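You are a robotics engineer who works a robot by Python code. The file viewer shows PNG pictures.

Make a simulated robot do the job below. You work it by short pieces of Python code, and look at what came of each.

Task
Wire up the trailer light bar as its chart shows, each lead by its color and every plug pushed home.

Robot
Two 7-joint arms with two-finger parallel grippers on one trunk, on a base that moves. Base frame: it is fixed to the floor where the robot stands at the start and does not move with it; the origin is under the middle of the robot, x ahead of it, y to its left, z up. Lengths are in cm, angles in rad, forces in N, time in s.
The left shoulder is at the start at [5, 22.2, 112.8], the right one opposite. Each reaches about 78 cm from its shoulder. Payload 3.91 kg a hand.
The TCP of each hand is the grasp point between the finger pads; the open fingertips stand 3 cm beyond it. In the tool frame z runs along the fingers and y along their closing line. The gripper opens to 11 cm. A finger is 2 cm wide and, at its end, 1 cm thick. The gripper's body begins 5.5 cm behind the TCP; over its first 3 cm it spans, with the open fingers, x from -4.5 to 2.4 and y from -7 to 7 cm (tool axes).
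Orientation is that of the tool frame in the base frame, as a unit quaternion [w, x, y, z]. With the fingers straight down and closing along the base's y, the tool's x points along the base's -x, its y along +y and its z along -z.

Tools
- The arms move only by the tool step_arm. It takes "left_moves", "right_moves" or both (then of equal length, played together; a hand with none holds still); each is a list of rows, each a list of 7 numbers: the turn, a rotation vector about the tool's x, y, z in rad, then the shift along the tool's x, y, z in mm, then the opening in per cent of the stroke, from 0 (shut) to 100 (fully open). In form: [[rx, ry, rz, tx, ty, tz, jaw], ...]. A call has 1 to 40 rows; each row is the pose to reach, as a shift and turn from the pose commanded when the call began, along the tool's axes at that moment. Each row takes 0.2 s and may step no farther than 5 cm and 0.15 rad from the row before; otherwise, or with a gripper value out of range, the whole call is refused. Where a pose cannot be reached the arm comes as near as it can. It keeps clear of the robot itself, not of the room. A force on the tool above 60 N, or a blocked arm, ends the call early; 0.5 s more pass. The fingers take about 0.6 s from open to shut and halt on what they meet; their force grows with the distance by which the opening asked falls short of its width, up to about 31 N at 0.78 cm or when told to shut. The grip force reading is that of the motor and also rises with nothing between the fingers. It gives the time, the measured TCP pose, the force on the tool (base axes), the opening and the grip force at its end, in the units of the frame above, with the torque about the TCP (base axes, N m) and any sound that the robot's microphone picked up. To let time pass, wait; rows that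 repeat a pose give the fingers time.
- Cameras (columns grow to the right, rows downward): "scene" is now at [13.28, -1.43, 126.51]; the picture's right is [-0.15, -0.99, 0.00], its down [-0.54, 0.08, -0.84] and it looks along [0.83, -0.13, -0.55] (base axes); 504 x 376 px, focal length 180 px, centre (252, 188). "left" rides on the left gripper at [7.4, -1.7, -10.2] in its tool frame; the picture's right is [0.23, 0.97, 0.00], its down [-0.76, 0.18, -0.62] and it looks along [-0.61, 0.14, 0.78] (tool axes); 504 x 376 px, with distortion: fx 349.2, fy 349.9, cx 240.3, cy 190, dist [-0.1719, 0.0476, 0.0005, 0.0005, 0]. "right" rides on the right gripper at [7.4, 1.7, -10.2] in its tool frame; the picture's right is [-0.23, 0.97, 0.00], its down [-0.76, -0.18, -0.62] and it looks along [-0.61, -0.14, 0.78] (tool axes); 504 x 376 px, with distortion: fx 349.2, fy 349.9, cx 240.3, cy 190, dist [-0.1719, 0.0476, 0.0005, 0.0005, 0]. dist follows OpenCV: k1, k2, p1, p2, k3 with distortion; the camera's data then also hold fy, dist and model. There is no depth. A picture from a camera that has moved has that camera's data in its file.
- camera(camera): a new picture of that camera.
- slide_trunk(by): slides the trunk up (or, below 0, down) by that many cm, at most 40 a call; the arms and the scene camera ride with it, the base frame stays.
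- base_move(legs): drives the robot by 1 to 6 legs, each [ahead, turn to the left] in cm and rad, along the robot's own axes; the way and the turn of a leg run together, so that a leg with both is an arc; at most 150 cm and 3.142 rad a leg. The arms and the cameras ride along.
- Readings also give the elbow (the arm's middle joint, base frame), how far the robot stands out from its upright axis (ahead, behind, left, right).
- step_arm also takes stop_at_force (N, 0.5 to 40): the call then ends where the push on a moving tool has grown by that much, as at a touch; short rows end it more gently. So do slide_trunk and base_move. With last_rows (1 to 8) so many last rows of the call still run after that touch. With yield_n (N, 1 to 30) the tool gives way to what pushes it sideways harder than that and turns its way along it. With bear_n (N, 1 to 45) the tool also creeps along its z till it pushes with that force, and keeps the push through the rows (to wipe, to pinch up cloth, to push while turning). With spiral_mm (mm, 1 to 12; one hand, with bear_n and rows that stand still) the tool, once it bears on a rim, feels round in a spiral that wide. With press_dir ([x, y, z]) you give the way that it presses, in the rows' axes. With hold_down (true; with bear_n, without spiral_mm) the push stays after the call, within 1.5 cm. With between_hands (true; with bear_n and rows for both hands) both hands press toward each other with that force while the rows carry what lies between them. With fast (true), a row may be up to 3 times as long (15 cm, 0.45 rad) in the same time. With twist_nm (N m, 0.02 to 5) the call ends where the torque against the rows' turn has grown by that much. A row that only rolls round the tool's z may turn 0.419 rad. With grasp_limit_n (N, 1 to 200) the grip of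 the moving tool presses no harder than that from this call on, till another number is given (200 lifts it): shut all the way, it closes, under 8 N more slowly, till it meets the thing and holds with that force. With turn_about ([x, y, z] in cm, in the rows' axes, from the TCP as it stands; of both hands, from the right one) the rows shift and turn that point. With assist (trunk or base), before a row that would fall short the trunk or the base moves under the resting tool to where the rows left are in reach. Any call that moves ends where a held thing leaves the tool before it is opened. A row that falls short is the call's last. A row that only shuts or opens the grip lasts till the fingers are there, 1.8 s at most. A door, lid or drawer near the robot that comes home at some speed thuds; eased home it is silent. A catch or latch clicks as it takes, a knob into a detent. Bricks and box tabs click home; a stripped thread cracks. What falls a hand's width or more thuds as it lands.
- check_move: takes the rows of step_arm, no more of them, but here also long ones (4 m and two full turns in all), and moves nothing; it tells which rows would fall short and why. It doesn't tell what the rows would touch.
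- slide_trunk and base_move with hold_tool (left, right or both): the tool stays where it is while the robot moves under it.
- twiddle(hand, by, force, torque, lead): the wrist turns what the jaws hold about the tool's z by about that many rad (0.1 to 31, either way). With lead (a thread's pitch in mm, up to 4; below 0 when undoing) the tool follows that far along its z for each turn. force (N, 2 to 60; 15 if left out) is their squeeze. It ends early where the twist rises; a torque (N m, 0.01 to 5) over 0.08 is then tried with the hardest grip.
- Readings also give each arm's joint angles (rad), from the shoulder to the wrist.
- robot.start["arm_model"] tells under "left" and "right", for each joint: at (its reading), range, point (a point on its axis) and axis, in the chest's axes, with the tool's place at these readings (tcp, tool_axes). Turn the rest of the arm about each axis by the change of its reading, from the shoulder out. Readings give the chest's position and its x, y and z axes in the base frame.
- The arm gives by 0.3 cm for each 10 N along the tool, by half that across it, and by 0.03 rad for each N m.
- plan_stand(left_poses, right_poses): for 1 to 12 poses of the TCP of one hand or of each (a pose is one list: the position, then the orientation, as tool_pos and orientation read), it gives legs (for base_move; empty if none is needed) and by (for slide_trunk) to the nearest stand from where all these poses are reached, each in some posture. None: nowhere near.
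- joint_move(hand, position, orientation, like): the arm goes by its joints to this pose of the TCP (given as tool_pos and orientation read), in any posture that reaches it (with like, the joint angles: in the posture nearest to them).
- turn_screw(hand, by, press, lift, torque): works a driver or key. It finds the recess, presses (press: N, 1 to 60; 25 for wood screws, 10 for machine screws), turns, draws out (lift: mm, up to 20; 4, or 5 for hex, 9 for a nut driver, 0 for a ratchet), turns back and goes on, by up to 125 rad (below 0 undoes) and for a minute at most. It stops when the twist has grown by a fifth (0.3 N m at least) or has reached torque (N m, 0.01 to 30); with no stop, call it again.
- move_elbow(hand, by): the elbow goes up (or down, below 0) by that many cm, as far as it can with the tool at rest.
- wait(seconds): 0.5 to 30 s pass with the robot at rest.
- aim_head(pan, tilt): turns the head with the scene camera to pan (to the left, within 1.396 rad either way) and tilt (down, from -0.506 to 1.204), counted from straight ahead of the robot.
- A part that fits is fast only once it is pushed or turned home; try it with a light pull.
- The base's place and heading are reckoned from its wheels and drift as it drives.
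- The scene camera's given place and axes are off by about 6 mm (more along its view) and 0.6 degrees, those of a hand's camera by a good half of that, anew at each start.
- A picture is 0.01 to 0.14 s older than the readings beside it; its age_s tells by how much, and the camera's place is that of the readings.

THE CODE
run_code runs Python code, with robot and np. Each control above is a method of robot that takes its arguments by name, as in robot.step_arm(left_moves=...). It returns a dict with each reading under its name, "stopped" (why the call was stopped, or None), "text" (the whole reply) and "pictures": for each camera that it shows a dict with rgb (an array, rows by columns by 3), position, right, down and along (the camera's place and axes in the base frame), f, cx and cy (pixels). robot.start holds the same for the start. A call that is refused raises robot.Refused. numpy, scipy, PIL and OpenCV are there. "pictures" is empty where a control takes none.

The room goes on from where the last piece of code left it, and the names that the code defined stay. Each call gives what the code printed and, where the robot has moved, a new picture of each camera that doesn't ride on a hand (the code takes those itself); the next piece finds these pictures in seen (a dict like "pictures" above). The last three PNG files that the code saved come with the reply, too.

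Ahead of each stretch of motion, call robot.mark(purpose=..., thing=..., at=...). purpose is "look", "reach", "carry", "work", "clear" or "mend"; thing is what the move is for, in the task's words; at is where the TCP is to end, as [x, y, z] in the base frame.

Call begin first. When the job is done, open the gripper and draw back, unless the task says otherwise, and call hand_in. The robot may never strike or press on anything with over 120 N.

Request:
begin()

```text
The code runs in /workdir/runs/start0.
clock: 0.0
left_tool_pos: [33.99, 1.94, 119.65]
left_orientation: [0.001, 0.0, 1.0, 0.0]
left_wrist_force: [-0.2, -0.2, 0.4]
left_wrist_torque: [0.03, 0.01, -0.01]
left_grip_width: 11.01
left_finger_force: 0.1
left_joint angles: [1.997, 0.237, -1.187, 1.587, -1.105, 2.011, -1.606]
left_elbow: [31.49, 27.61, 125.51]
right_tool_pos: [35.33, -30.23, 119.07]
right_orientation: [-0.001, -0.002, 1.0, 0.0]
right_wrist_force: [0.0, 0.1, 0.2]
right_wrist_torque: [0.0, -0.06, 0.0]
right_grip_width: 10.99
right_finger_force: 0.0
right_joint angles: [-0.318, 2.194, 0.82, 1.768, -0.888, 1.808, -2.508]
right_elbow: [12.35, -45.59, 129.66]
trunk travel left (down, up): [-37.0, 11.2]
robot x, y, heading: [0.0, -0.13, 0.0]
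stands out: [40.1, 29.3, 33.9, 52.9]
chest position: [0.02, -0.04, 112.87]
chest axes: [[1.0, 0.0, 0.0], [0.0, 1.0, 0.0], [0.0, 0.0, 1.0]]
head pan, tilt: [-0.154, 0.579]
at 0 s; pictures: scene
```

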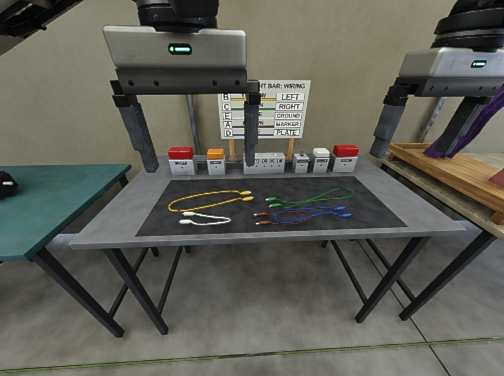

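```python
from PIL import Image
import cv2, os
print(robot.start.keys())
print(robot.start['arm_model'])
def save(p,name,scale=2,crop=None):
    im=Image.fromarray(p['rgb'] if isinstance(p,dict) else p)
    if crop: im=im.crop(crop)
    im=im.resize((int(im.width*scale),int(im.height*scale)),Image.LANCZOS)
    im.save(name)
pics={}
for c in ['scene','left','right']:
    r=robot.camera(camera=c)
    p=r['pictures'][c]; pics[c]=p
    print(c,{k:v for k,v in p.items() if k!='rgb'})
save(pics['scene'],'s.png',5,(120,60,420,260))
save(pics['left'],'l.png')
save(pics['right'],'r.png')
```

```text
dict_keys(['stopped', 'text', 'clock', 'left_tool_pos', 'left_orientation', 'left_wrist_force', 'left_wrist_torque', 'left_grip_width', 'left_finger_force', 'left_joint angles', 'left_elbow', 'right_tool_pos', 'right_orientation', 'right_wrist_force', 'right_wrist_torque', 'right_grip_width', 'right_finger_force', 'right_joint angles', 'right_elbow', 'trunk travel left (down, up)', 'robot x, y, heading', 'stands out', 'chest position', 'chest axes', 'head pan, tilt', 'pictures', 'arm_model'])
{'left': {'at': [1.99701, 0.23806, -1.18665, 1.58633, -1.1041, 2.00992, -1.60535], 'range': [[-1.15192, 2.96706], [-0.40143, 2.56563], [-2.56563, 2.56563], [0.03491, 2.51327], [-2.86234, 2.86234], [-2.00713, 2.00713], [-3.00197, 3.00197]], 'point': [[5.0, 15.78, 0.0], [5.0, 22.22, 0.0], [12.9, 24.33, 3.59], [31.42, 27.44, 12.82], [33.47, 19.55, 17.56], [34.07, 1.83, 25.89], [34.08, 1.83, 20.39]], 'axis': [[0.0, -1.0, 0.0], [-0.4134, 0.0, 0.9105], [-0.8849, -0.2358, -0.4018], [0.4638, -0.3642, -0.8077], [-0.0304, 0.9045, -0.4253], [0.9994, 0.0342, 0.0013], [-0.0013, 0.0001, 1.0]], 'slides': [False, False, False, False, False, False, False], 'tcp': [34.09, 1.83, 6.89], 'tool_axes': [[-1.0, 0.0004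, -0.0013], [0.0004, 1.0, -0.0001], [0.0013, -0.0001, -1.0]]}, 'right': {'at': [-0.31835, 2.19336, 0.81961, 1.76715, -0.88872, 1.80886, -2.50786], 'range': [[-1.15192, 2.96706], [-0.40143, 2.56563], [-2.56563, 2.56563], [0.03491, 2.51327], [-2.86234, 2.86234], [-2.00713, 2.00713], [-3.00197, 3.00197]], 'point': [[5.0, -15.78, 0.0], [5.0, -22.22, 0.0], [6.63, -29.48, 4.94], [12.1, -45.55, 17.18], [19.99, -41.66, 20.57], [35.32, -30.37, 25.19], [35.31, -30.37, 19.69]], 'axis': [[0.0, -1.0, 0.0], [-0.9498, 0.0, 0.313], [0.1825, -0.8124, 0.5538], [-0.5206, 0.398, 0.7554], [0.7824, 0.5765, 0.2355], [-0.5935, 0.8049, 0.0014], [-0.0011, 0.001, -1.0]], 'slides': [False, False, False, False, False, False, False], 'tcp': [35.3, -30.35, 6.19], 'tool_axes': [[-1.0, -0.0017, 0.0011], [-0.0017, 1.0, 0.001], [-0.0011, 0.001, -1.0]]}}
scene {'position': array([ 13.28,  -1.43, 126.51]), 'right': array([-0.1524, -0.9883,  0.    ]), 'down': array([-0.5416,  0.0835, -0.8365]), 'along': array([ 0.8267, -0.1275, -0.548 ]), 'f': 179.6, 'cx': 252.0, 'cy': 188.0, 'age_s': 0.051}
left {'position': array([ 26.77,   0.14, 129.91]), 'right': array([-2.273e-01,  9.738e-01, -8.000e-04]), 'down': array([0.7616, 0.1782, 0.6231]), 'along': array([ 0.6069,  0.141 , -0.7822]), 'f': 349.2, 'cx': 240.3, 'cy': 190.0, 'fy': 349.9, 'dist': array([-0.1719,  0.0476,  0.0005,  0.0005,  0.    ]), 'model': 'radial', 'age_s': 0.017}
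right {'position': array([ 27.82, -28.66, 128.98]), 'right': array([2.258e-01, 9.741e-01, 4.000e-04]), 'down': array([ 0.7623, -0.177 ,  0.6226]), 'along': array([ 0.6066, -0.1403, -0.7826]), 'f': 349.2, 'cx': 240.3, 'cy': 190.0, 'fy': 349.9, 'dist': array([-0.1719,  0.0476,  0.0005,  0.0005,  0.    ]), 'model': 'radial', 'age_s': 0.022}
at 0 s; pictures: s.png, l.png, r.png
```

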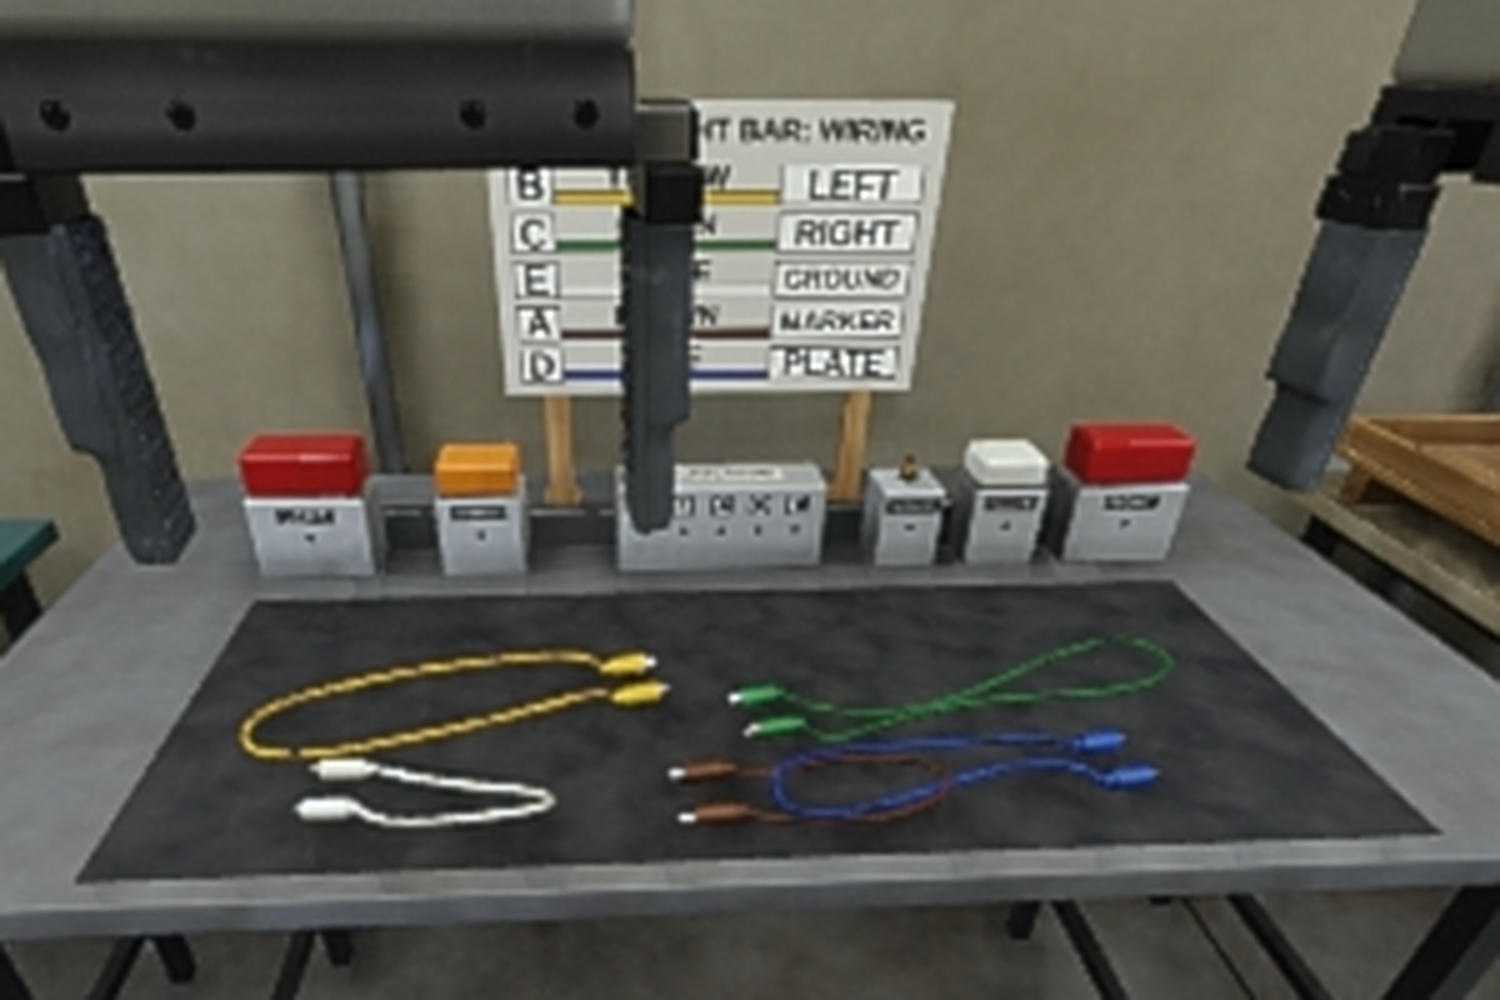

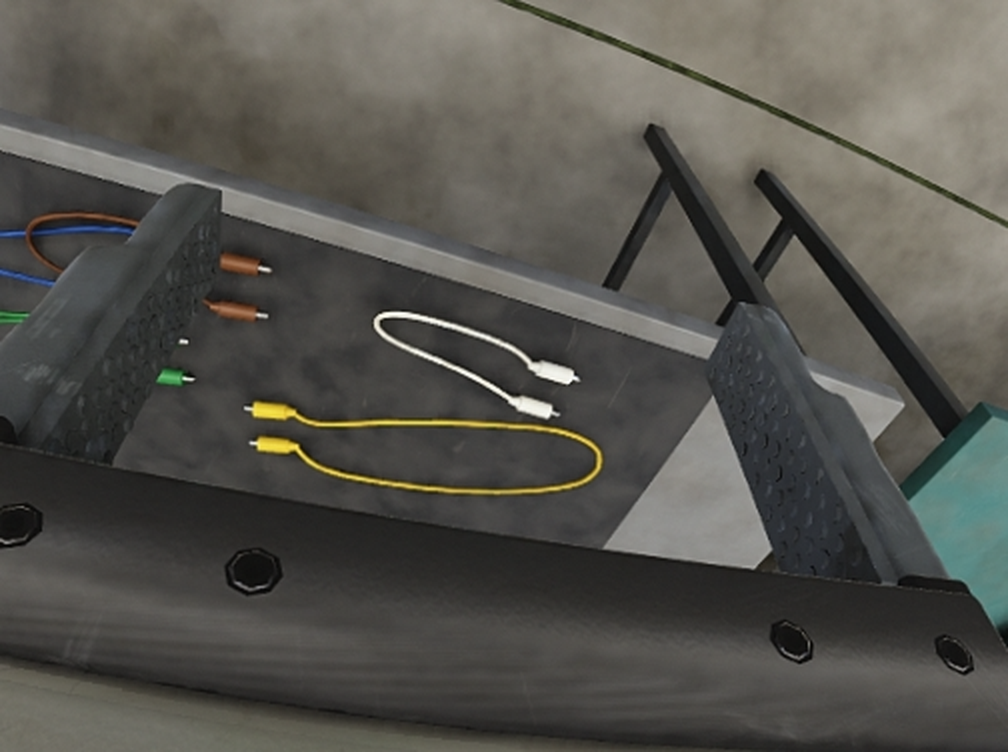

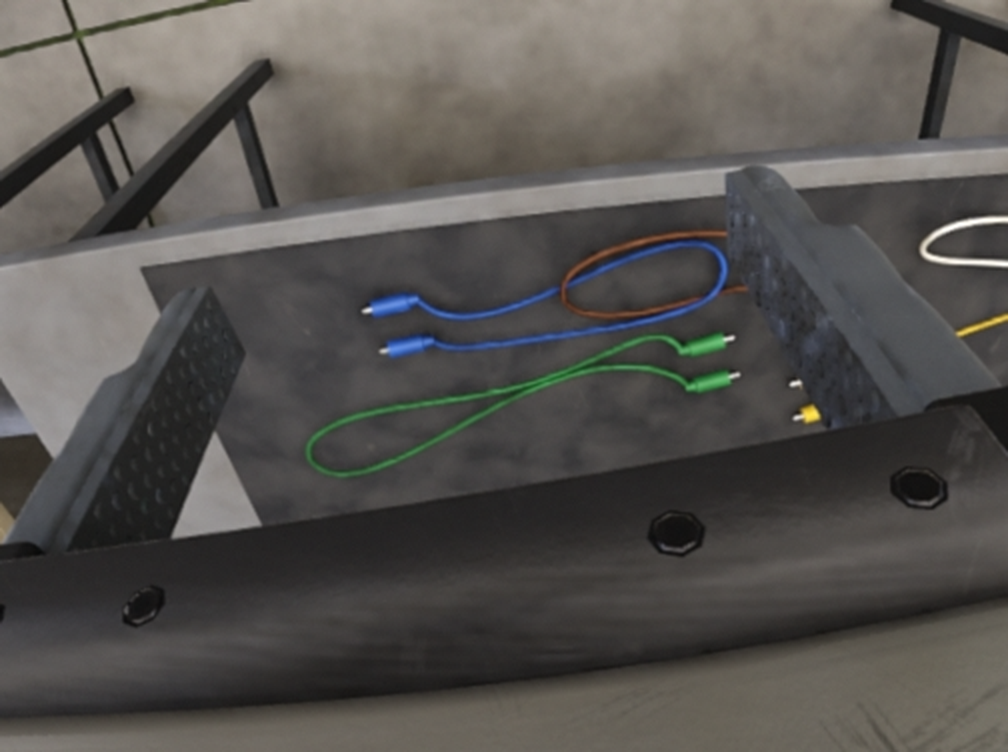

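```python
from scipy.spatial.transform import Rotation as Rot, Slerp
def ray(p,u,v):
    if 'dist' in p:
        K=np.array([[p['f'],0,p['cx']],[0,p['fy'],p['cy']],[0,0,1]])
        x,y=cv2.undistortPointsIter(np.array([[[u,v]]],float),K,np.array(p['dist']),None,None,(3,50,1e-9))[0,0]
    else:
        x=(u-p['cx'])/p['f']; y=(v-p['cy'])/p['f']
    d=np.array(p['along'])+x*np.array(p['right'])+y*np.array(p['down'])
    return np.array(p['position'],float),d/np.linalg.norm(d)
def proj(p,X):
    d=np.array(X,float)-p['position']
    x=d@p['right']/(d@p['along']); y=d@p['down']/(d@p['along'])
    if 'dist' in p:
        k1,k2,p1,p2,k3=p['dist']; r2=x*x+y*y; s=1+k1*r2+k2*r2*r2+k3*r2**3
        x,y=x*s+2*p1*x*y+p2*(r2+2*x*x), y*s+p1*(r2+2*y*y)+2*p2*x*y
        return np.array([p['cx']+p['f']*x,p['cy']+p['fy']*y])
    return np.array([p['cx']+p['f']*x,p['cy']+p['f']*y])
def tri(*obs):
    A=np.zeros((3,3));b=np.zeros(3);rs=[]
    for p,u,v in obs:
        o,d=ray(p,u,v); M=np.eye(3)-np.outer(d,d); A+=M;b+=M@o; rs.append((o,M))
    X=np.linalg.solve(A,b)
    return X,[float(np.linalg.norm(M@(X-o))) for o,M in rs]
def onz(p,u,v,z):
    o,d=ray(p,u,v); return o+d*(z-o[2])/d[2]
np.set_printoptions(precision=2,suppress=True)
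S,L,R=pics['scene'],pics['left'],pics['right']
sc=lambda x,y:(S,120+x/5,60+y/5)
print('yellow far tip',tri(sc(655,662),(L,250/2,443/2),(R,794/2,418/2)))
print('yellow near tip',tri(sc(670,690),(L,245/2,408/2),(R,790/2,384/2)))
print('green far tip',tri(sc(730,698),(L,195/2,379/2),(R,740/2,375/2)))
print('green near tip',tri(sc(745,732),(L,188/2,342/2),(R,734/2,338/2)))
print('white near',tri(sc(325,808),(L,555/2,373/2)))
print('blue near',tri(sc(1135,776),(R,392/2,306/2)))
print('mat corner',tri(sc(1440,830),(R,141/2,267/2)))
```

```text
yellow far tip (array([ 73.46, -10.43,  84.42]), [0.1447011918382662, 0.4247891221650129, 0.4776259154471073])
yellow near tip (array([ 69.35, -11.  ,  84.42]), [0.1673867360167437, 0.3592663706363594, 0.4818136254029035])
green far tip (array([ 67.12, -15.39,  84.61]), [0.3102825832745413, 0.18020312958635082, 0.4607999962822968])
green near tip (array([ 63.39, -15.82,  84.33]), [0.33192614601504006, 0.31690418111562413, 0.4575385426255994])
white near (array([59.79, 13.97, 84.63]), [0.1282433363640943, 0.12824333636410506])
blue near (array([ 54.41, -41.45,  84.25]), [0.41160926922246294, 0.4116092692224561])
mat corner (array([ 47.07, -59.4 ,  83.41]), [0.7845718421202919, 0.78457184212028])
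at 0 s; pictures: none, as the robot has not moved
```

```python
zt=83.6
for n,(x,y) in dict(matFL=(78,882),matFR=(1440,830),matBL=(253,602),matBR=(1172,581),leftL=(260,575),leftR=(378,573),mkL=(445,573),mkR=(527,572),jL=(617,570),jR=(820,567),gL=(873,565),gR=(935,564),pL=(965,563),pR=(1030,562),rL=(1062,561),rR=(1168,559)).items():
    print(n,onz(*sc(x,y),zt))
print('table',onz(S,70,245,zt),onz(S,466,228,zt))
for n,(x,y) in dict(yf=(628,664),yn=(638,694),wf=(345,770),wn=(325,808),gf=(758,695),gn=(778,726),bf=(708,771),bn=(720,814),blf=(1100,741),bln=(1135,776)).items():
    print(n,onz(*sc(x,y),84.4))
# top view maps
def topview(p,z,xr=(40,100),yr=(-70,40),res=10):
    xs=np.arange(xr[1],xr[0],-1/res); ys=np.arange(yr[1],yr[0],-1/res)
    X,Y=np.meshgrid(xs,ys,indexing='ij'); P=np.stack([X,Y,np.full_like(X,z)],-1).reshape(-1,3)
    uv=proj(p,P).T.reshape(X.shape+(2,)).astype(np.float32)
    return cv2.remap(p['rgb'],uv[...,0],uv[...,1],cv2.INTER_CUBIC)
save(topview(S,84),'s.png',1);save(topview(R,84),'r.png',1)
save(R,'l.png',8,(260,100,400,200))
```

```text
matFL [56.53 28.28 83.6 ]
matFR [ 47.59 -58.74  83.6 ]
matBL [90.18 25.1  83.6 ]
matBR [ 80.76 -62.04  83.6 ]
leftL [95.48 25.57 83.6 ]
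leftR [94.13 14.18 83.6 ]
mkL [93.13  7.66 83.6 ]
mkR [92.1  -0.32 83.6 ]
jL [91.16 -9.13 83.6 ]
jR [ 88.69 -29.18  83.6 ]
gL [ 88.29 -34.54  83.6 ]
gR [ 87.54 -40.74  83.6 ]
pL [ 87.28 -43.8   83.6 ]
pR [ 86.49 -50.35  83.6 ]
rL [ 86.19 -53.64  83.6 ]
rR [ 84.96 -64.46  83.6 ]
table [55.97 46.07 83.6 ] [ 43.93 -76.61  83.6 ]
yf [73.65 -8.08 84.4 ]
yn [69.44 -8.35 84.4 ]
wf [63.74 13.12 84.4 ]
wn [60.04 13.92 84.4 ]
gf [ 67.87 -17.61  84.4 ]
gn [ 63.88 -18.15  84.4 ]
bf [ 59.76 -12.    84.4 ]
bn [ 55.48 -11.95  84.4 ]
blf [ 58.61 -40.93  84.4 ]
bln [ 54.73 -41.23  84.4 ]
at 0 s; pictures: s.png, r.png, l.png
```

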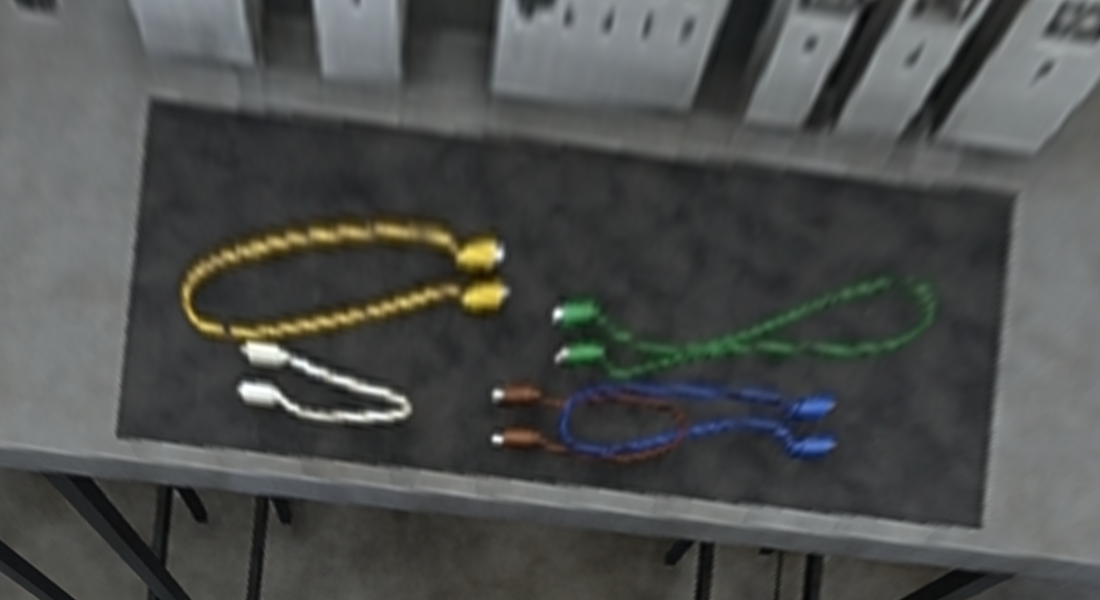

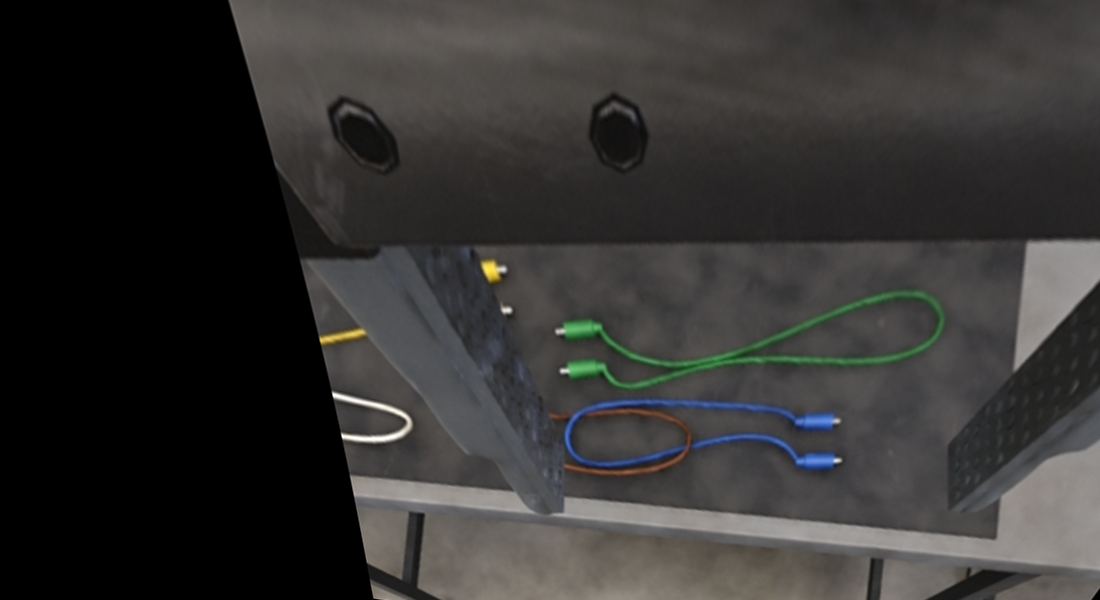

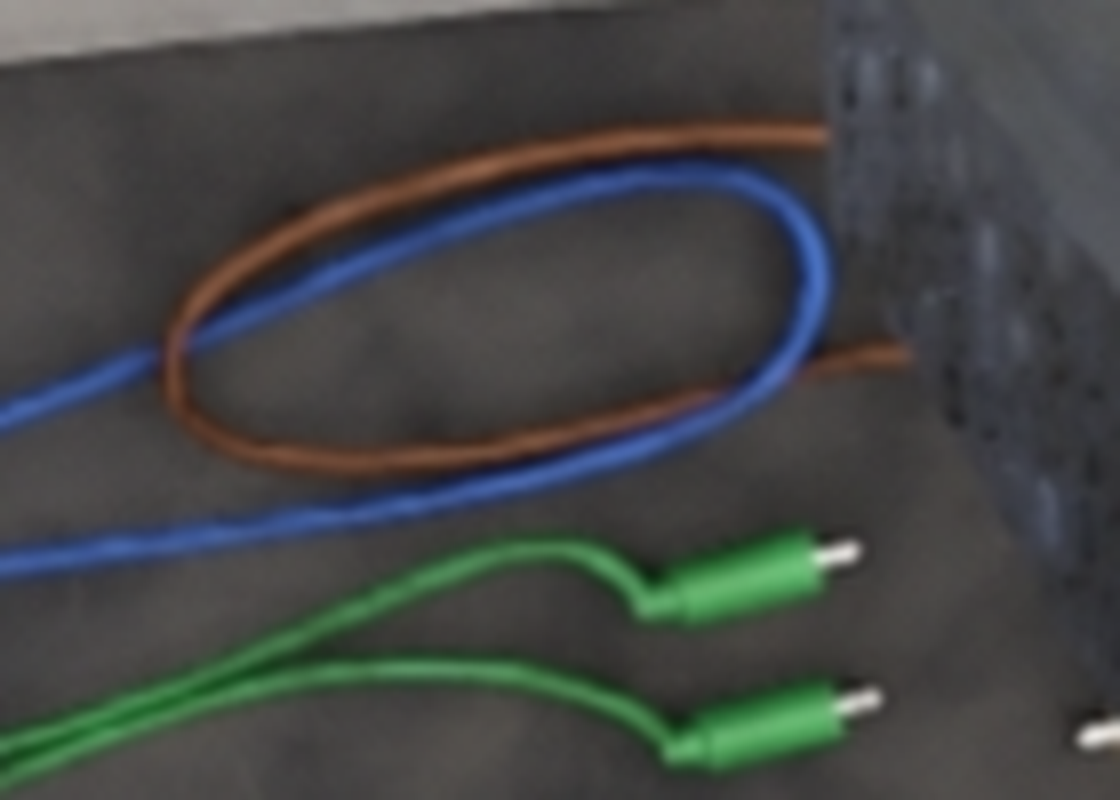

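```python
def onplane(p,u,v,P0,n):
    o,d=ray(p,u,v); return o+d*((np.array(P0)-o)@n)/(d@n)
yawB=-0.11
nB=np.array([np.cos(yawB),np.sin(yawB),0]); P0=np.array([90,-19,84.])
sock={}
for n,(x,y) in dict(LEFT=(310,538),MARKER=(481,535),A=(646,532),B=(683,531),C=(720,531),D=(757,530),E=(795,529),GROUND=(909,527),PLATE=(1005,526),RIGHT=(1125,523)).items():
    sock[n]=onplane(*sc(x,y),P0,nB); print(n,sock[n])
for n,(x,y) in dict(lefttop=(305,500),lamptop=(305,455),jtop=(720,487),rtop=(1130,487),rlamp=(1135,442)).items(): print(n,onplane(*sc(x,y),P0,nB))
print('chart foot',onz(*sc(560,505),zt),onz(*sc(560,505),zt+4))
AM=robot.start['arm_model']
def fk(hand,q,full=False):
    m=AM[hand]; Rm=np.eye(3); t=np.zeros(3); pts=[];axs=[]
    for i in range(7):
        a=np.array(m['axis'][i]);a=a/np.linalg.norm(a); p=np.array(m['point'][i])
        pts.append(Rm@p+t); axs.append(Rm@a)
        th=q[i]-m['at'][i]; K=np.array([[0,-a[2],a[1]],[a[2],0,-a[0]],[-a[1],a[0],0]])
        Ri=np.eye(3)+np.sin(th)*K+(1-np.cos(th))*K@K
        t=Rm@(p-Ri@p)+t; Rm=Rm@Ri
    P=Rm@np.array(m['tcp'])+t; O=Rm@np.array(m['tool_axes']).T
    return (P,O,np.array(pts),np.array(axs)) if full else (P,O)
def ik(hand,P,O,q0,it=100,center=0.02):
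    q=np.array(q0,float); rg=np.array(AM[hand]['range']); mid=rg.mean(1); half=(rg[:,1]-rg[:,0])/2
    for k in range(it):
        p,o,pts,axs=fk(hand,q,True)
        e=np.r_[(P-p)/30,Rot.from_matrix(O@o.T).as_rotvec()]
        J=np.vstack([np.cross(axs,p-pts).T/30,axs.T])
        if np.linalg.norm(e)<1e-3 and k>3: break
        free=np.ones(7,bool)
        for _ in range(3):
            Jf=J*free
            Ji=Jf.T@np.linalg.inv(Jf@Jf.T+1e-3*np.eye(6))
            dq=Ji@e+(np.eye(7)-Ji@Jf)@(-center*((q-mid)/half)**3*free)
            bad=((q+dq<rg[:,0])|(q+dq>rg[:,1]))&free&((q<=rg[:,0]+1e-6)|(q>=rg[:,1]-1e-6))
            if not bad.any(): break
            free&=~bad
        s=np.abs(dq).max()
        if s>0.3: dq*=0.3/s
        q=np.clip(q+dq,rg[:,0],rg[:,1])
    return q,np.linalg.norm(e)
def ori(yaw,tilt):
    # pin direction has this yaw; the fingers lean toward it by tilt
    f=np.array([np.cos(yaw),np.sin(yaw),0]); u=np.array([0,0,1.])
    z=np.sin(tilt)*f-np.cos(tilt)*u; x=-np.cos(tilt)*f-np.sin(tilt)*u
    return np.column_stack([x,np.cross(z,x),z])
def quat(O):
    q=Rot.from_matrix(O).as_quat(); return [float(q[3]),float(q[0]),float(q[1]),float(q[2])]
def mat(q): return Rot.from_quat([q[1],q[2],q[3],q[0]]).as_matrix()
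plug0=dict(yf=(73.6,-8.1,-1.6),yn=(69.4,-8.4,-1.6),wf=(63.7,13.1,1.5),wn=(60,13.9,1.5),gf=(67.5,-17.6,1.6),gn=(63.5,-18.1,1.6),bf=(59.5,-12,1.57),bn=(55.3,-12,1.57),blf=(58.3,-41,-1.57),bln=(54.5,-41.3,-1.57))
T=0.5
def pp(n,T=T):
    x,y,a=plug0[n]; O=ori(a,T); return np.array([x,y,84.4])-2.2*O[:,2],O
def sp(n,T=T):
    O=ori(yawB,T); return sock[n]-1.8*nB-2.2*O[:,2],O
f=lambda po:[float(v) for v in po[0]]+quat(po[1])
r=robot.plan_stand(left_poses=[f(pp('yf')),f(sp('LEFT')),f(sp('B')),f(sp('MARKER'))],right_poses=[f(pp('gf')),f(sp('RIGHT')),f(sp('C')),f(pp('wn')),f(sp('A')),f(pp('bn')),f(pp('bln'))])
print(r['text'])
```

```text
LEFT [94.28 19.79 87.79]
MARKER [92.51  3.71 87.76]
A [ 90.77 -12.01  87.74]
B [ 90.38 -15.57  87.77]
C [ 89.98 -19.14  87.69]
D [ 89.59 -22.71  87.72]
E [ 89.18 -26.4   87.75]
GROUND [ 87.95 -37.52  87.73]
PLATE [ 86.91 -46.98  87.64]
RIGHT [ 85.6  -58.88  87.72]
lefttop [94.24 19.42 91.7 ]
lamptop [94.14 18.49 96.09]
jtop [ 90.   -18.97  92.28]
rtop [ 85.66 -58.27  91.54]
rlamp [ 85.76 -57.42  96.07]
chart foot [107.29  -4.48  83.6 ] [98.53 -4.19 87.6 ]
legs: [[0.0, -0.244], [30.92, 0.0], [0.0, 0.244]]
by: 0.0
at 0 s; pictures: scene
```

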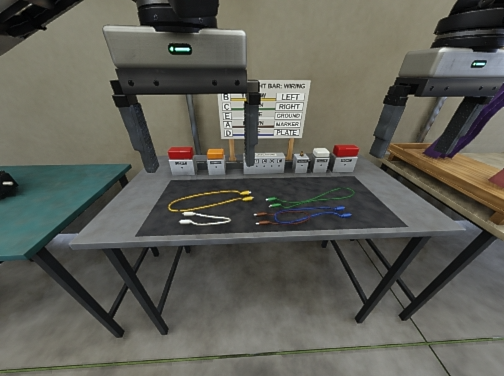

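```python
import time
def tochest(P,O,st):
    x,y,h,z=st; Rz=Rot.from_euler('z',h).as_matrix()
    return Rz.T@(P-np.array([x,y,z])),Rz.T@O
def follow(hand,q,P,O,n=8):
    p0,o0=fk(hand,q); rv=Rot.from_matrix(O@o0.T).as_rotvec()
    for s in np.linspace(0,1,n+1)[1:]:
        q,e=ik(hand,p0+s*(P-p0),Rot.from_rotvec(s*rv).as_matrix()@o0,q,it=15 if s<1 else 40,center=0.05)
    return q,e
def margin(hand,q):
    rg=np.array(AM[hand]['range']); m=np.minimum(q-rg[:,0],rg[:,1]-q); return m.min(),int(m.argmin())
for st,T in [((28,-11,-0.11,112.87),0.5),((28,-11,-0.11,120),0.5)]:
    print(st,T)
    for hand,s in (('left',1),('right',-1)):
        qh,e=follow(hand,np.array(AM[hand]['at']),np.array([45,s*12,98-st[3]]),ori(0,T))
        print(hand,'home',qh,round(e,3),'elbow',fk(hand,qh,True)[2][3])
        for n in ['yf','wn','gf','bn','bln','LEFT','MARKER','A','C','E','GROUND','PLATE','RIGHT']:
            P,O=tochest(*(pp(n,T) if n in plug0 else sp(n,T)),st)
            q,e=follow(hand,qh,P,O)
            print('  ',n,q,'err %.3f'%e,'margin %.2f %d'%margin(hand,q),fk(hand,q,True)[2][3])
```

```text
(28, -11, -0.11, 112.87) 0.5
left home [ 1.75  0.7  -1.7   2.1  -1.96  1.41 -1.69] 0.0 elbow [28.71 39.88  3.94]
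   yf [ 2.01  0.43 -2.57  1.98 -1.74  0.19 -3.  ] err 0.207 margin 0.00 2 [30.56 33.63 10.29]
   wn [ 1.51  0.95 -1.93  2.33 -1.93  1.81 -0.1 ] err 0.000 margin 0.18 3 [23.85 45.26 -1.81]
   gf [ 1.5  -0.19 -1.83  1.17 -1.57  1.81 -0.07] err 0.000 margin 0.19 5 [33.72 14.59 -2.6 ]
   bn [ 1.52 -0.05 -1.86  1.8  -1.49  1.76  0.4 ] err 0.000 margin 0.25 5 [34.58 18.96 -1.93]
   bln [ 1.48 -0.33 -1.83  1.43 -1.82  0.86 -2.73] err 0.000 margin 0.07 1 [32.34 10.65 -2.88]
   LEFT [ 1.5   0.98 -1.69  1.33 -1.77  0.93 -2.7 ] err 0.000 margin 0.30 6 [23.23 45.78 -1.44]
   MARKER [ 1.55  0.7  -1.75  1.48 -1.97  1.04 -2.22] err 0.000 margin 0.78 6 [28.92 40.01 -0.92]
   A [ 1.56  0.29 -1.78  1.31 -1.99  1.13 -1.97] err 0.000 margin 0.69 1 [34.07 28.86 -0.69]
   C [ 1.55  0.07 -1.78  1.13 -1.97  1.15 -1.94] err 0.000 margin 0.47 1 [34.81 22.27 -0.99]
   E [ 1.52 -0.2  -1.77  0.81 -1.93  1.16 -2.  ] err 0.000 margin 0.20 1 [33.73 14.4  -1.76]
   GROUND [ 1.46 -0.4  -1.69  0.56 -2.03  1.16 -1.97] err 0.213 margin 0.00 1 [31.44  8.77 -3.09]
   PLATE [ 1.35 -0.4  -1.44  0.59 -2.36  1.24 -1.87] err 0.551 margin 0.00 1 [31.05  8.77 -5.51]
   RIGHT [ 1.33 -0.4  -1.56  0.73 -2.26  1.17 -1.78] err 0.784 margin 0.00 1 [30.85  8.76 -6.33]
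right home [-0.99  2.57  0.98  2.1  -1.8   1.07 -1.58] 0.0 elbow [ 27.22 -37.04  13.29]
   yf [-1.15  2.57  1.11  2.18 -1.62  1.23 -0.11] err 0.899 margin 0.00 0 [ 29.05 -36.93   9.74]
   wn [-1.15  2.57  0.97  2.27 -1.58  0.29 -3.  ] err 0.949 margin 0.00 0 [ 29.08 -37.05   9.49]
   gf [-1.15  2.57  0.71  2.19 -1.94  0.31 -3.  ] err 0.281 margin 0.00 0 [ 29.07 -37.35   9.05]
   bn [-1.15  2.57  0.82  2.39 -1.81  0.42 -3.  ] err 0.193 margin 0.00 0 [ 29.08 -37.21   9.23]
   bln [-1.12  2.52  0.63  2.36 -1.8   1.35 -0.03] err 0.000 margin 0.03 0 [ 28.1  -38.58   9.42]
   LEFT [-1.15  2.57  1.16  2.07 -2.05  0.66 -1.44] err 1.516 margin 0.00 0 [ 29.04 -36.9    9.82]
   MARKER [-1.15  2.57  1.09  2.03 -2.05  0.73 -1.49] err 1.067 margin 0.00 0 [ 29.06 -36.95   9.7 ]
   A [-1.15  2.57  1.01  1.87 -1.88  0.77 -1.73] err 0.649 margin 0.00 0 [ 29.08 -37.01   9.56]
   C [-1.15  2.57  0.96  1.82 -1.86  0.77 -1.78] err 0.475 margin 0.00 0 [ 29.08 -37.06   9.46]
   E [-1.15  2.57  0.89  1.75 -1.83  0.76 -1.85] err 0.308 margin 0.00 0 [ 29.09 -37.13   9.34]
   GROUND [-1.15  2.57  0.74  1.59 -1.7   0.67 -2.03] err 0.091 margin 0.00 0 [ 29.07 -37.3    9.11]
   PLATE [-1.15  2.5   0.62  1.45 -1.5   0.58 -2.35] err 0.000 margin 0.00 0 [ 28.01 -39.19   8.5 ]
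   RIGHT [-1.15  2.33  0.55  1.25 -1.13  0.55 -2.91] err 0.000 margin 0.00 0 [ 25.15 -43.04   7.1 ]
(28, -11, -0.11, 120) 0.5
left home [ 1.61  0.68 -1.8   2.09 -2.16  1.32 -1.62] 0.0 elbow [29.3  39.52  0.42]
   yf [ 1.81  0.4  -2.57  1.83 -1.85  0.14 -3.  ] err 0.167 margin 0.00 2 [32.38 32.94  5.02]
   wn [ 1.25  0.91 -1.9   2.2  -2.15  1.74 -0.11] err 0.000 margin 0.27 5 [23.63 44.5  -6.82]
   gf [ 1.28 -0.22 -1.8   1.03 -1.79  1.78 -0.12] err 0.000 margin 0.18 1 [32.3  13.8  -8.58]
   bn [ 1.25 -0.03 -1.86  1.69 -1.77  1.82  0.34] err 0.000 margin 0.19 5 [32.98 19.54 -9.99]
   bln [ 1.34 -0.37 -1.96  1.31 -1.91  0.75 -2.74] err 0.000 margin 0.03 1 [31.23  9.81 -6.9 ]
   LEFT [ 1.39  0.92 -1.76  1.24 -1.79  0.76 -2.69] err 0.000 margin 0.31 6 [24.24 44.69 -3.84]
   MARKER [ 1.42  0.66 -1.8   1.39 -2.06  0.9  -2.17] err 0.000 margin 0.76 2 [29.41 38.88 -4.05]
   A [ 1.43  0.25 -1.82  1.22 -2.1   1.02 -1.94] err 0.000 margin 0.65 1 [33.93 27.74 -4.7 ]
   C [ 1.41  0.03 -1.82  1.02 -2.07  1.05 -1.93] err 0.000 margin 0.43 1 [34.33 21.07 -5.27]
   E [ 1.37 -0.26 -1.8   0.67 -2.02  1.05 -2.01] err 0.000 margin 0.14 1 [32.61 12.78 -6.16]
   GROUND [ 1.31 -0.4  -1.71  0.52 -2.15  1.07 -1.95] err 0.243 margin 0.00 1 [30.67  8.77 -7.08]
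   PLATE [ 1.21 -0.4  -1.55  0.62 -2.37  1.12 -1.9 ] err 0.470 margin 0.00 1 [29.92  8.76 -9.34]
   RIGHT [ 1.34 -0.4  -1.86  0.77 -2.11  0.99 -1.68] err 0.820 margin 0.00 1 [30.79  8.83 -6.72]
right home [-1.15  2.57  0.91  2.11 -2.04  1.01 -1.45] 0.03 elbow [ 29.09 -37.11   9.38]
   yf [-1.15  2.57  0.97  1.98 -1.47  1.08 -0.4 ] err 0.977 margin 0.00 0 [ 29.08 -37.05   9.48]
   wn [-1.15  2.57  1.06  2.36 -1.61  0.48 -3.  ] err 1.048 margin 0.00 0 [ 29.07 -36.97   9.64]
   gf [-1.15  2.57  0.55  2.16 -2.05  0.17 -3.  ] err 0.353 margin 0.00 0 [ 29.02 -37.56   8.82]
   bn [-1.15  2.57  0.63  2.35 -1.95  0.28 -3.  ] err 0.337 margin 0.00 0 [ 29.05 -37.45   8.94]
   bln [-1.15  2.57  0.44  2.3  -1.95  1.13  0.01] err 0.118 margin 0.00 0 [ 28.96 -37.72   8.68]
   LEFT [-1.15  2.57  1.07  2.07 -2.09  0.6  -1.42] err 1.586 margin 0.00 0 [ 29.06 -36.96   9.66]
   MARKER [-1.15  2.57  1.01  1.92 -1.84  0.61 -1.72] err 1.147 margin 0.00 0 [ 29.08 -37.02   9.55]
   A [-1.15  2.57  0.87  1.96 -2.11  0.67 -1.49] err 0.747 margin 0.00 0 [ 29.09 -37.15   9.32]
   C [-1.15  2.57  0.82  1.85 -1.96  0.64 -1.67] err 0.578 margin 0.00 0 [ 29.08 -37.21   9.23]
   E [-1.15  2.57  0.74  1.79 -1.94  0.61 -1.72] err 0.421 margin 0.00 0 [ 29.07 -37.3    9.1 ]
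   GROUND [-1.15  2.57  0.58  1.66 -1.86  0.5  -1.85] err 0.221 margin 0.00 0 [ 29.03 -37.51   8.87]
   PLATE [-1.15  2.57  0.4   1.51 -1.61  0.34 -2.13] err 0.110 margin 0.00 0 [ 28.94 -37.78   8.64]
   RIGHT [-1.15  2.53  0.18  1.32 -0.77  0.21 -3.  ] err 0.085 margin 0.00 0 [ 28.24 -39.03   8.19]
at 0 s; pictures: none, as the robot has not moved
```

```python
rng=np.random.default_rng(0)
def sols(hand,P,O,n=25):
    rg=np.array(AM[hand]['range']); out=[]
    for i in range(n):
        q,e=ik(hand,P,O,rng.uniform(rg[:,0],rg[:,1]),it=60,center=0.1)
        if e<5e-3: out.append(q)
    return out
T=0.35
for hand,s in (('left',1),('right',-1)):
    print(hand)
    for q in sorted(sols(hand,np.array([45,s*12,-15.]),ori(0,T)),key=lambda q:(q[5]>0,q[0])): print(q,'%.2f %d'%margin(hand,q),fk(hand,q,True)[2][3])
def row(P0,O0,P,O,jaw):
    return [float(v) for v in np.r_[Rot.from_matrix(O0.T@O).as_rotvec(),10*O0.T@(P-P0),jaw]]
P0l=np.array(robot.start['left_tool_pos']);O0l=mat(robot.start['left_orientation'])
st=(28,-11,-0.11,112.87)
def emu(seq,st,T,mirror=False):
    rows=[]
    for n in seq:
        P,O=tochest(*(pp(n,T) if n in plug0 else sp(n,T)),st)
        if mirror:
            M=np.diag([1,-1,1.]);P=M@P;O=M@O@M
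        rows.append(row(P0l,O0l,P+np.array([0,0,112.87]),O,50))
    return robot.check_move(left_moves=rows)
r=emu(['yf','LEFT','yn','B'],st,T);print(r.keys(),r['text'])
```

```text
left
[-1.1   2.53  1.12  2.    1.5  -1.19  1.38] 0.03 1 [28.09 37.79 10.68]
[-1.03  2.57  1.03  2.    1.55 -1.11  1.38] 0.00 1 [27.69 36.99 12.52]
[ 1.07  0.5  -0.88  1.99  0.94 -1.99  1.09] 0.02 5 [ 29.19  35.11 -11.76]
[ 1.33  0.63 -1.19  1.99  1.14 -1.76  1.23] 0.25 5 [29.6  38.23 -5.33]
[ 1.48  0.67 -1.37  1.99  1.23 -1.64  1.28] 0.37 5 [29.56 39.05 -1.87]
[ 2.2   0.53 -2.21  1.99  1.6  -1.02  1.38] 0.35 2 [27.15 35.79 14.66]
[-1.03  2.57  1.03  2.   -1.6   1.11 -1.76] 0.00 1 [27.69 36.99 12.52]
[-1.03  2.57  1.03  2.   -1.6   1.11 -1.76] 0.00 1 [27.68 36.99 12.53]
[ 1.22  0.59 -1.06  2.   -2.08  1.85 -1.96] 0.15 5 [29.51 37.23 -7.97]
[ 1.45  0.66 -1.33  2.   -1.93  1.67 -1.87] 0.34 5 [29.58 38.92 -2.59]
right
[-1.03  2.57  1.03  2.    1.55 -1.11  1.38] 0.00 1 [ 27.69 -36.99  12.53]
[ 1.32  0.63 -1.18  2.    1.14 -1.77  1.23] 0.24 5 [ 29.59 -38.19  -5.51]
[ 1.51  0.67 -1.4   2.    1.24 -1.62  1.29] 0.39 5 [ 29.52 -39.17  -1.13]
[ 2.05  0.6  -2.04  2.    1.51 -1.17  1.38] 0.52 3 [ 28.01 -37.63  11.09]
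[ 2.21  0.52 -2.22  2.    1.61 -1.02  1.38] 0.35 2 [ 27.1  -35.72  14.81]
[-1.03  2.57  1.03  2.   -1.6   1.11 -1.76] 0.00 1 [ 27.7  -36.99  12.51]
[ 2.23  0.51 -2.25  2.   -1.52  0.99 -1.76] 0.32 2 [ 26.95 -35.32  15.38]
dict_keys(['stopped', 'text', 'left hand would fall short', 'pictures']) left hand would fall short: row 1, 2, 3, 4 (row 1: joint 7 at its end (1 is at the shoulder); short by 8.8 cm and 0.384 rad; another posture of the arm reaches the last pose; with assist the robot looks for a place from which the rows are in reach)
at 0 s; pictures: scene
```

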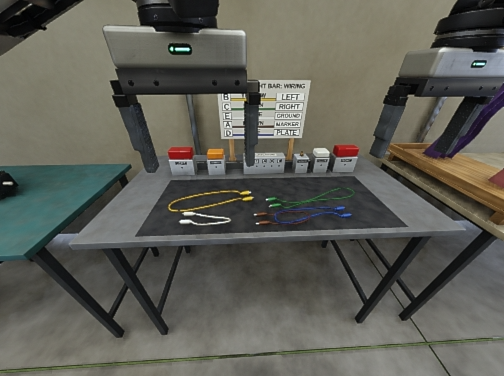

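```python
def ik6(hand,P,O,q0,it=30):
    q=np.array(q0,float); idx=[0,1,3,4,5,6]
    for k in range(it):
        p,o,pts,axs=fk(hand,q,True)
        e=np.r_[(P-p)/30,Rot.from_matrix(O@o.T).as_rotvec()]
        if np.linalg.norm(e)<1e-3: break
        J=np.vstack([np.cross(axs,p-pts).T/30,axs.T])[:,idx]
        dq=np.linalg.solve(J.T@J+1e-4*np.eye(6),J.T@e); s=np.abs(dq).max()
        if s>0.4: dq*=0.4/s
        q[idx]+=dq
    return q,np.linalg.norm(e)
wrap=lambda a:(a+np.pi)%(2*np.pi)-np.pi
def scan(hand,P,O,q3s=np.arange(-2.4,-0.7,0.2)):
    out={1:[],-1:[]}; q=np.array([2.2,0.4,-2.4,1.8,-1.6,1.0,-1.7])
    for q3 in q3s:
        q0=q.copy();q0[2]=q3
        qn,e=ik6(hand,P,O,q0)
        if e>5e-3: continue
        q=qn
        for fl in (0,1):
            w=q.copy()
            if fl: w[4]+=np.pi;w[5]*=-1;w[6]+=np.pi
            w[4:]=wrap(w[4:])
            out[1 if w[5]>0 else -1].append((w,margin(hand,w),fk(hand,w,True)[2][3]))
    return out
def report(st,T,items):
    for hand,n in items:
        P,O=tochest(*(pp(n,T) if n in plug0 else sp(n,T)),st)
        o=scan(hand,P,O); s='%5s %7s '%(hand,n)
        for fam in (1,-1):
            ok=[x for x in o[fam] if x[1][0]>0.02]
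            if ok:
                b=max(ok,key=lambda x:x[1][0])
                s+=' | %+d: q3 %.1f..%.1f best m=%.2f(j%d) q3 %.1f q6 %.2f q7 %.2f'%(fam,ok[0][0][2],ok[-1][0][2],b[1][0],b[1][1]+1,b[0][2],b[0][5],b[0][6])
            else: s+=' | %+d: none %s'%(fam,' '*45)
        print(s)
items=[('left',n) for n in ['yf','yn','wn','bn','bf','gn','blf','LEFT','MARKER','A','D','E','GROUND']]+[('right',n) for n in ['yf','wn','bn','gf','blf','bln','MARKER','A','D','GROUND','PLATE','RIGHT']]
for st in [(28,-11,-0.11,112.87),(30,-16,-0.11,112.87),(30,-16,-0.11,105)]:
    print(st); report(st,0.35,items)
```

```text
est m=0.40(j6) q3 -1.0 q6 1.61 q7 2.57 | -1: q3 -2.4..-0.8 best m=0.69(j4) q3 -1.4 q6 -1.31 q7 -0.49
right     blf  | +1: q3 -2.4..-1.2 best m=0.27(j4) q3 -2.2 q6 1.47 q7 -0.31 | -1: q3 -2.4..-1.2 best m=0.24(j7) q3 -1.8 q6 -1.69 q7 2.76
right     bln  | +1: q3 -2.4..-1.2 best m=0.13(j4) q3 -2.4 q6 1.38 q7 -0.20 | -1: q3 -2.4..-1.2 best m=0.13(j4) q3 -2.0 q6 -1.62 q7 2.86
right  MARKER  | +1: none                                               | -1: none                                              
right       A  | +1: q3 -2.4..-0.8 best m=0.23(j2) q3 -1.6 q6 1.28 q7 -2.20 | -1: q3 -2.4..-0.8 best m=0.23(j2) q3 -1.6 q6 -1.28 q7 0.95
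right       D  | +1: q3 -2.4..-0.8 best m=0.61(j2) q3 -1.6 q6 1.28 q7 -2.17 | -1: q3 -2.4..-0.8 best m=0.61(j2) q3 -1.6 q6 -1.28 q7 0.97
right  GROUND  | +1: q3 -2.4..-0.8 best m=0.67(j7) q3 -1.8 q6 1.12 q7 -2.34 | -1: q3 -2.4..-0.8 best m=0.79(j6) q3 -1.6 q6 -1.22 q7 0.78
right   PLATE  | +1: q3 -2.4..-0.8 best m=0.45(j7) q3 -2.0 q6 0.98 q7 -2.56 | -1: q3 -2.4..-0.8 best m=0.85(j6) q3 -1.6 q6 -1.16 q7 0.56
right   RIGHT  | +1: q3 -2.2..-1.2 best m=0.06(j7) q3 -1.8 q6 1.04 q7 -2.94 | -1: q3 -2.4..-0.8 best m=0.90(j6) q3 -1.6 q6 -1.11 q7 0.20
(30, -16, -0.11, 112.87)
 left      yf  | +1: q3 -2.4..-0.8 best m=0.41(j7) q3 -1.0 q6 1.47 q7 2.59 | -1: q3 -2.4..-0.8 best m=0.64(j4) q3 -1.8 q6 -1.02 q7 -0.51
 left      yn  | +1: q3 -2.4..-0.8 best m=0.35(j7) q3 -0.8 q6 1.60 q7 2.66 | -1: q3 -2.4..-0.8 best m=0.47(j4) q3 -2.0 q6 -0.90 q7 -0.36
 left      wn  | +1: q3 -2.4..-0.8 best m=0.07(j4) q3 -2.4 q6 1.52 q7 -0.29 | -1: q3 -2.4..-0.8 best m=0.07(j4) q3 -2.4 q6 -1.52 q7 2.85
 left      bn  | +1: q3 -2.4..-1.6 best m=0.38(j4) q3 -2.0 q6 1.45 q7 0.49 | -1: q3 -2.4..-1.6 best m=0.35(j7) q3 -2.0 q6 -1.45 q7 -2.65
 left      bf  | +1: q3 -2.4..-1.6 best m=0.48(j4) q3 -2.0 q6 1.48 q7 0.33 | -1: q3 -2.2..-1.6 best m=0.20(j7) q3 -1.8 q6 -1.71 q7 -2.81
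 left      gn  | +1: q3 -2.4..-1.6 best m=0.41(j2) q3 -2.0 q6 1.47 q7 0.20 | -1: q3 -2.0..-1.6 best m=0.07(j7) q3 -1.8 q6 -1.69 q7 -2.93
 left     blf  | +1: q3 -2.0..-1.4 best m=0.17(j2) q3 -1.8 q6 1.02 q7 -2.79 | -1: q3 -2.0..-1.2 best m=0.20(j2) q3 -1.6 q6 -1.25 q7 0.28
 left    LEFT  | +1: q3 -2.4..-1.0 best m=0.09(j7) q3 -1.8 q6 1.04 q7 -2.92 | -1: q3 -2.4..-0.8 best m=0.90(j6) q3 -1.6 q6 -1.11 q7 0.22
 left  MARKER  | +1: q3 -2.4..-0.8 best m=0.59(j7) q3 -1.8 q6 1.10 q7 -2.41 | -1: q3 -2.4..-0.8 best m=0.81(j6) q3 -1.6 q6 -1.19 q7 0.71
 left       A  | +1: q3 -2.4..-0.8 best m=0.77(j3) q3 -1.8 q6 1.18 q7 -2.09 | -1: q3 -2.4..-0.8 best m=0.77(j3) q3 -1.8 q6 -1.18 q7 1.05
 left       D  | +1: q3 -2.4..-0.8 best m=0.52(j2) q3 -1.6 q6 1.32 q7 -2.05 | -1: q3 -2.4..-0.8 best m=0.52(j2) q3 -1.6 q6 -1.32 q7 1.09
 left       E  | +1: q3 -2.4..-0.8 best m=0.39(j2) q3 -1.6 q6 1.32 q7 -2.05 | -1: q3 -2.4..-0.8 best m=0.39(j2) q3 -1.6 q6 -1.32 q7 1.09
 left  GROUND  | +1: none                                               | -1: none                                              
right      yf  | +1: none                                               | -1: none                                              
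right      wn  | +1: none                                               | -1: none                                              
right      bn  | +1: q3 -2.4..-1.0 best m=0.35(j4) q3 -2.2 q6 0.52 q7 -2.63 | -1: q3 -2.4..-1.0 best m=0.35(j4) q3 -1.4 q6 -1.53 q7 0.09
right      gf  | +1: q3 -2.4..-0.8 best m=0.33(j7) q3 -1.0 q6 1.67 q7 2.67 | -1: q3 -2.4..-0.8 best m=0.68(j4) q3 -1.6 q6 -1.17 q7 -0.32
right     blf  | +1: q3 -2.4..-1.4 best m=0.21(j4) q3 -2.2 q6 1.45 q7 -0.09 | -1: q3 -1.8..-1.4 best m=0.07(j7) q3 -1.6 q6 -1.86 q7 2.93
right     bln  | +1: q3 -2.4..-1.6 best m=0.08(j4) q3 -2.4 q6 1.29 q7 0.06 | -1: none                                              
right  MARKER  | +1: none                                               | -1: none                                              
right       A  | +1: q3 -2.2..-1.0 best m=0.11(j2) q3 -1.6 q6 1.30 q7 -2.13 | -1: q3 -2.2..-1.0 best m=0.11(j2) q3 -1.6 q6 -1.30 q7 1.01
right       D  | +1: q3 -2.4..-0.8 best m=0.52(j2) q3 -1.6 q6 1.32 q7 -2.05 | -1: q3 -2.4..-0.8 best m=0.52(j2) q3 -1.6 q6 -1.32 q7 1.09
right  GROUND  | +1: q3 -2.4..-0.8 best m=0.77(j3) q3 -1.8 q6 1.16 q7 -2.16 | -1: q3 -2.4..-0.8 best m=0.77(j3) q3 -1.8 q6 -1.16 q7 0.98
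right   PLATE  | +1: q3 -2.4..-0.8 best m=0.64(j7) q3 -1.8 q6 1.11 q7 -2.36 | -1: q3 -2.4..-0.8 best m=0.80(j6) q3 -1.6 q6 -1.21 q7 0.76
right   RIGHT  | +1: q3 -2.4..-0.8 best m=0.30(j7) q3 -2.0 q6 0.98 q7 -2.70 | -1: q3 -2.4..-0.8 best m=0.88(j6) q3 -1.6 q6 -1.13 q7 0.43
(30, -16, -0.11, 105)
 left      yf  | +1: q3 -2.4..-0.8 best m=0.39(j7) q3 -2.0 q6 1.02 q7 2.61 | -1: q3 -2.4..-0.8 best m=0.60(j4) q3 -1.8 q6 -1.13 q7 -0.50
 left      yn  | +1: q3 -2.4..-0.8 best m=0.30(j7) q3 -2.2 q6 0.87 q7 2.70 | -1: q3 -2.4..-0.8 best m=0.42(j4) q3 -2.0 q6 -1.00 q7 -0.39
 left      wn  | +1: none                                               | -1: none                                              
 left      bn  | +1: q3 -2.2..-1.6 best m=0.33(j4) q3 -2.0 q6 1.32 q7 0.35 | -1: q3 -2.0..-1.6 best m=0.32(j7) q3 -1.8 q6 -1.59 q7 -2.68
 left      bf  | +1: q3 -2.4..-1.6 best m=0.44(j4) q3 -2.0 q6 1.41 q7 0.24 | -1: q3 -2.4..-1.6 best m=0.17(j7) q3 -1.8 q6 -1.65 q7 -2.83
 left      gn  | +1: q3 -2.4..-1.6 best m=0.40(j2) q3 -2.0 q6 1.45 q7 0.12 | -1: q3 -2.4..-1.6 best m=0.09(j2) q3 -2.4 q6 -1.04 q7 2.89
 left     blf  | +1: q3 -2.0..-1.4 best m=0.19(j7) q3 -1.6 q6 1.21 q7 -2.81 | -1: q3 -2.0..-1.2 best m=0.19(j2) q3 -1.6 q6 -1.21 q7 0.33
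 left    LEFT  | +1: q3 -2.2..-1.0 best m=0.07(j7) q3 -1.6 q6 1.28 q7 -2.93 | -1: q3 -2.4..-0.8 best m=0.77(j3) q3 -1.8 q6 -1.21 q7 0.21
 left  MARKER  | +1: q3 -2.4..-0.8 best m=0.55(j7) q3 -2.0 q6 1.13 q7 -2.45 | -1: q3 -2.4..-0.8 best m=0.77(j3) q3 -1.8 q6 -1.23 q7 0.69
 left       A  | +1: q3 -2.4..-0.8 best m=0.74(j6) q3 -1.8 q6 1.27 q7 -2.14 | -1: q3 -2.4..-0.8 best m=0.74(j6) q3 -1.8 q6 -1.27 q7 1.00
 left       D  | +1: q3 -2.4..-0.8 best m=0.52(j2) q3 -1.6 q6 1.41 q7 -2.07 | -1: q3 -2.4..-0.8 best m=0.52(j2) q3 -1.6 q6 -1.41 q7 1.07
 left       E  | +1: q3 -2.4..-0.8 best m=0.40(j2) q3 -1.6 q6 1.41 q7 -2.08 | -1: q3 -2.4..-0.8 best m=0.40(j2) q3 -1.6 q6 -1.41 q7 1.07
 left  GROUND  | +1: none                                               | -1: none                                              
right      yf  | +1: none                                               | -1: none                                              
right      wn  | +1: none                                               | -1: none                                              
right      bn  | +1: q3 -2.4..-1.2 best m=0.16(j7) q3 -1.8 q6 0.95 q7 -2.84 | -1: q3 -2.4..-1.2 best m=0.30(j4) q3 -2.2 q6 -0.34 q7 0.02
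right      gf  | +1: q3 -2.4..-0.8 best m=0.37(j3) q3 -2.2 q6 0.70 q7 2.62 | -1: q3 -2.4..-0.8 best m=0.63(j4) q3 -1.8 q6 -1.04 q7 -0.32
right     blf  | +1: q3 -2.4..-1.6 best m=0.16(j4) q3 -2.4 q6 1.25 q7 -0.21 | -1: q3 -2.4..-1.6 best m=0.07(j7) q3 -2.4 q6 -1.25 q7 2.93
right     bln  | +1: none                                               | -1: none                                              
right  MARKER  | +1: none                                               | -1: none                                              
right       A  | +1: q3 -2.2..-1.0 best m=0.12(j2) q3 -1.6 q6 1.40 q7 -2.15 | -1: q3 -2.2..-1.0 best m=0.12(j2) q3 -1.6 q6 -1.40 q7 0.99
right       D  | +1: q3 -2.4..-0.8 best m=0.53(j2) q3 -1.6 q6 1.41 q7 -2.07 | -1: q3 -2.4..-0.8 best m=0.53(j2) q3 -1.6 q6 -1.41 q7 1.07
right  GROUND  | +1: q3 -2.4..-0.8 best m=0.75(j6) q3 -1.8 q6 1.26 q7 -2.21 | -1: q3 -2.4..-0.8 best m=0.75(j6) q3 -1.8 q6 -1.26 q7 0.94
right   PLATE  | +1: q3 -2.4..-0.8 best m=0.60(j7) q3 -1.8 q6 1.24 q7 -2.40 | -1: q3 -2.4..-0.8 best m=0.77(j3) q3 -1.8 q6 -1.24 q7 0.74
right   RIGHT  | +1: q3 -2.4..-0.8 best m=0.27(j7) q3 -1.8 q6 1.21 q7 -2.73 | -1: q3 -2.4..-0.8 best m=0.77(j3) q3 -1.8 q6 -1.21 q7 0.41
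at 0 s; pictures: none, as the robot has not moved
```

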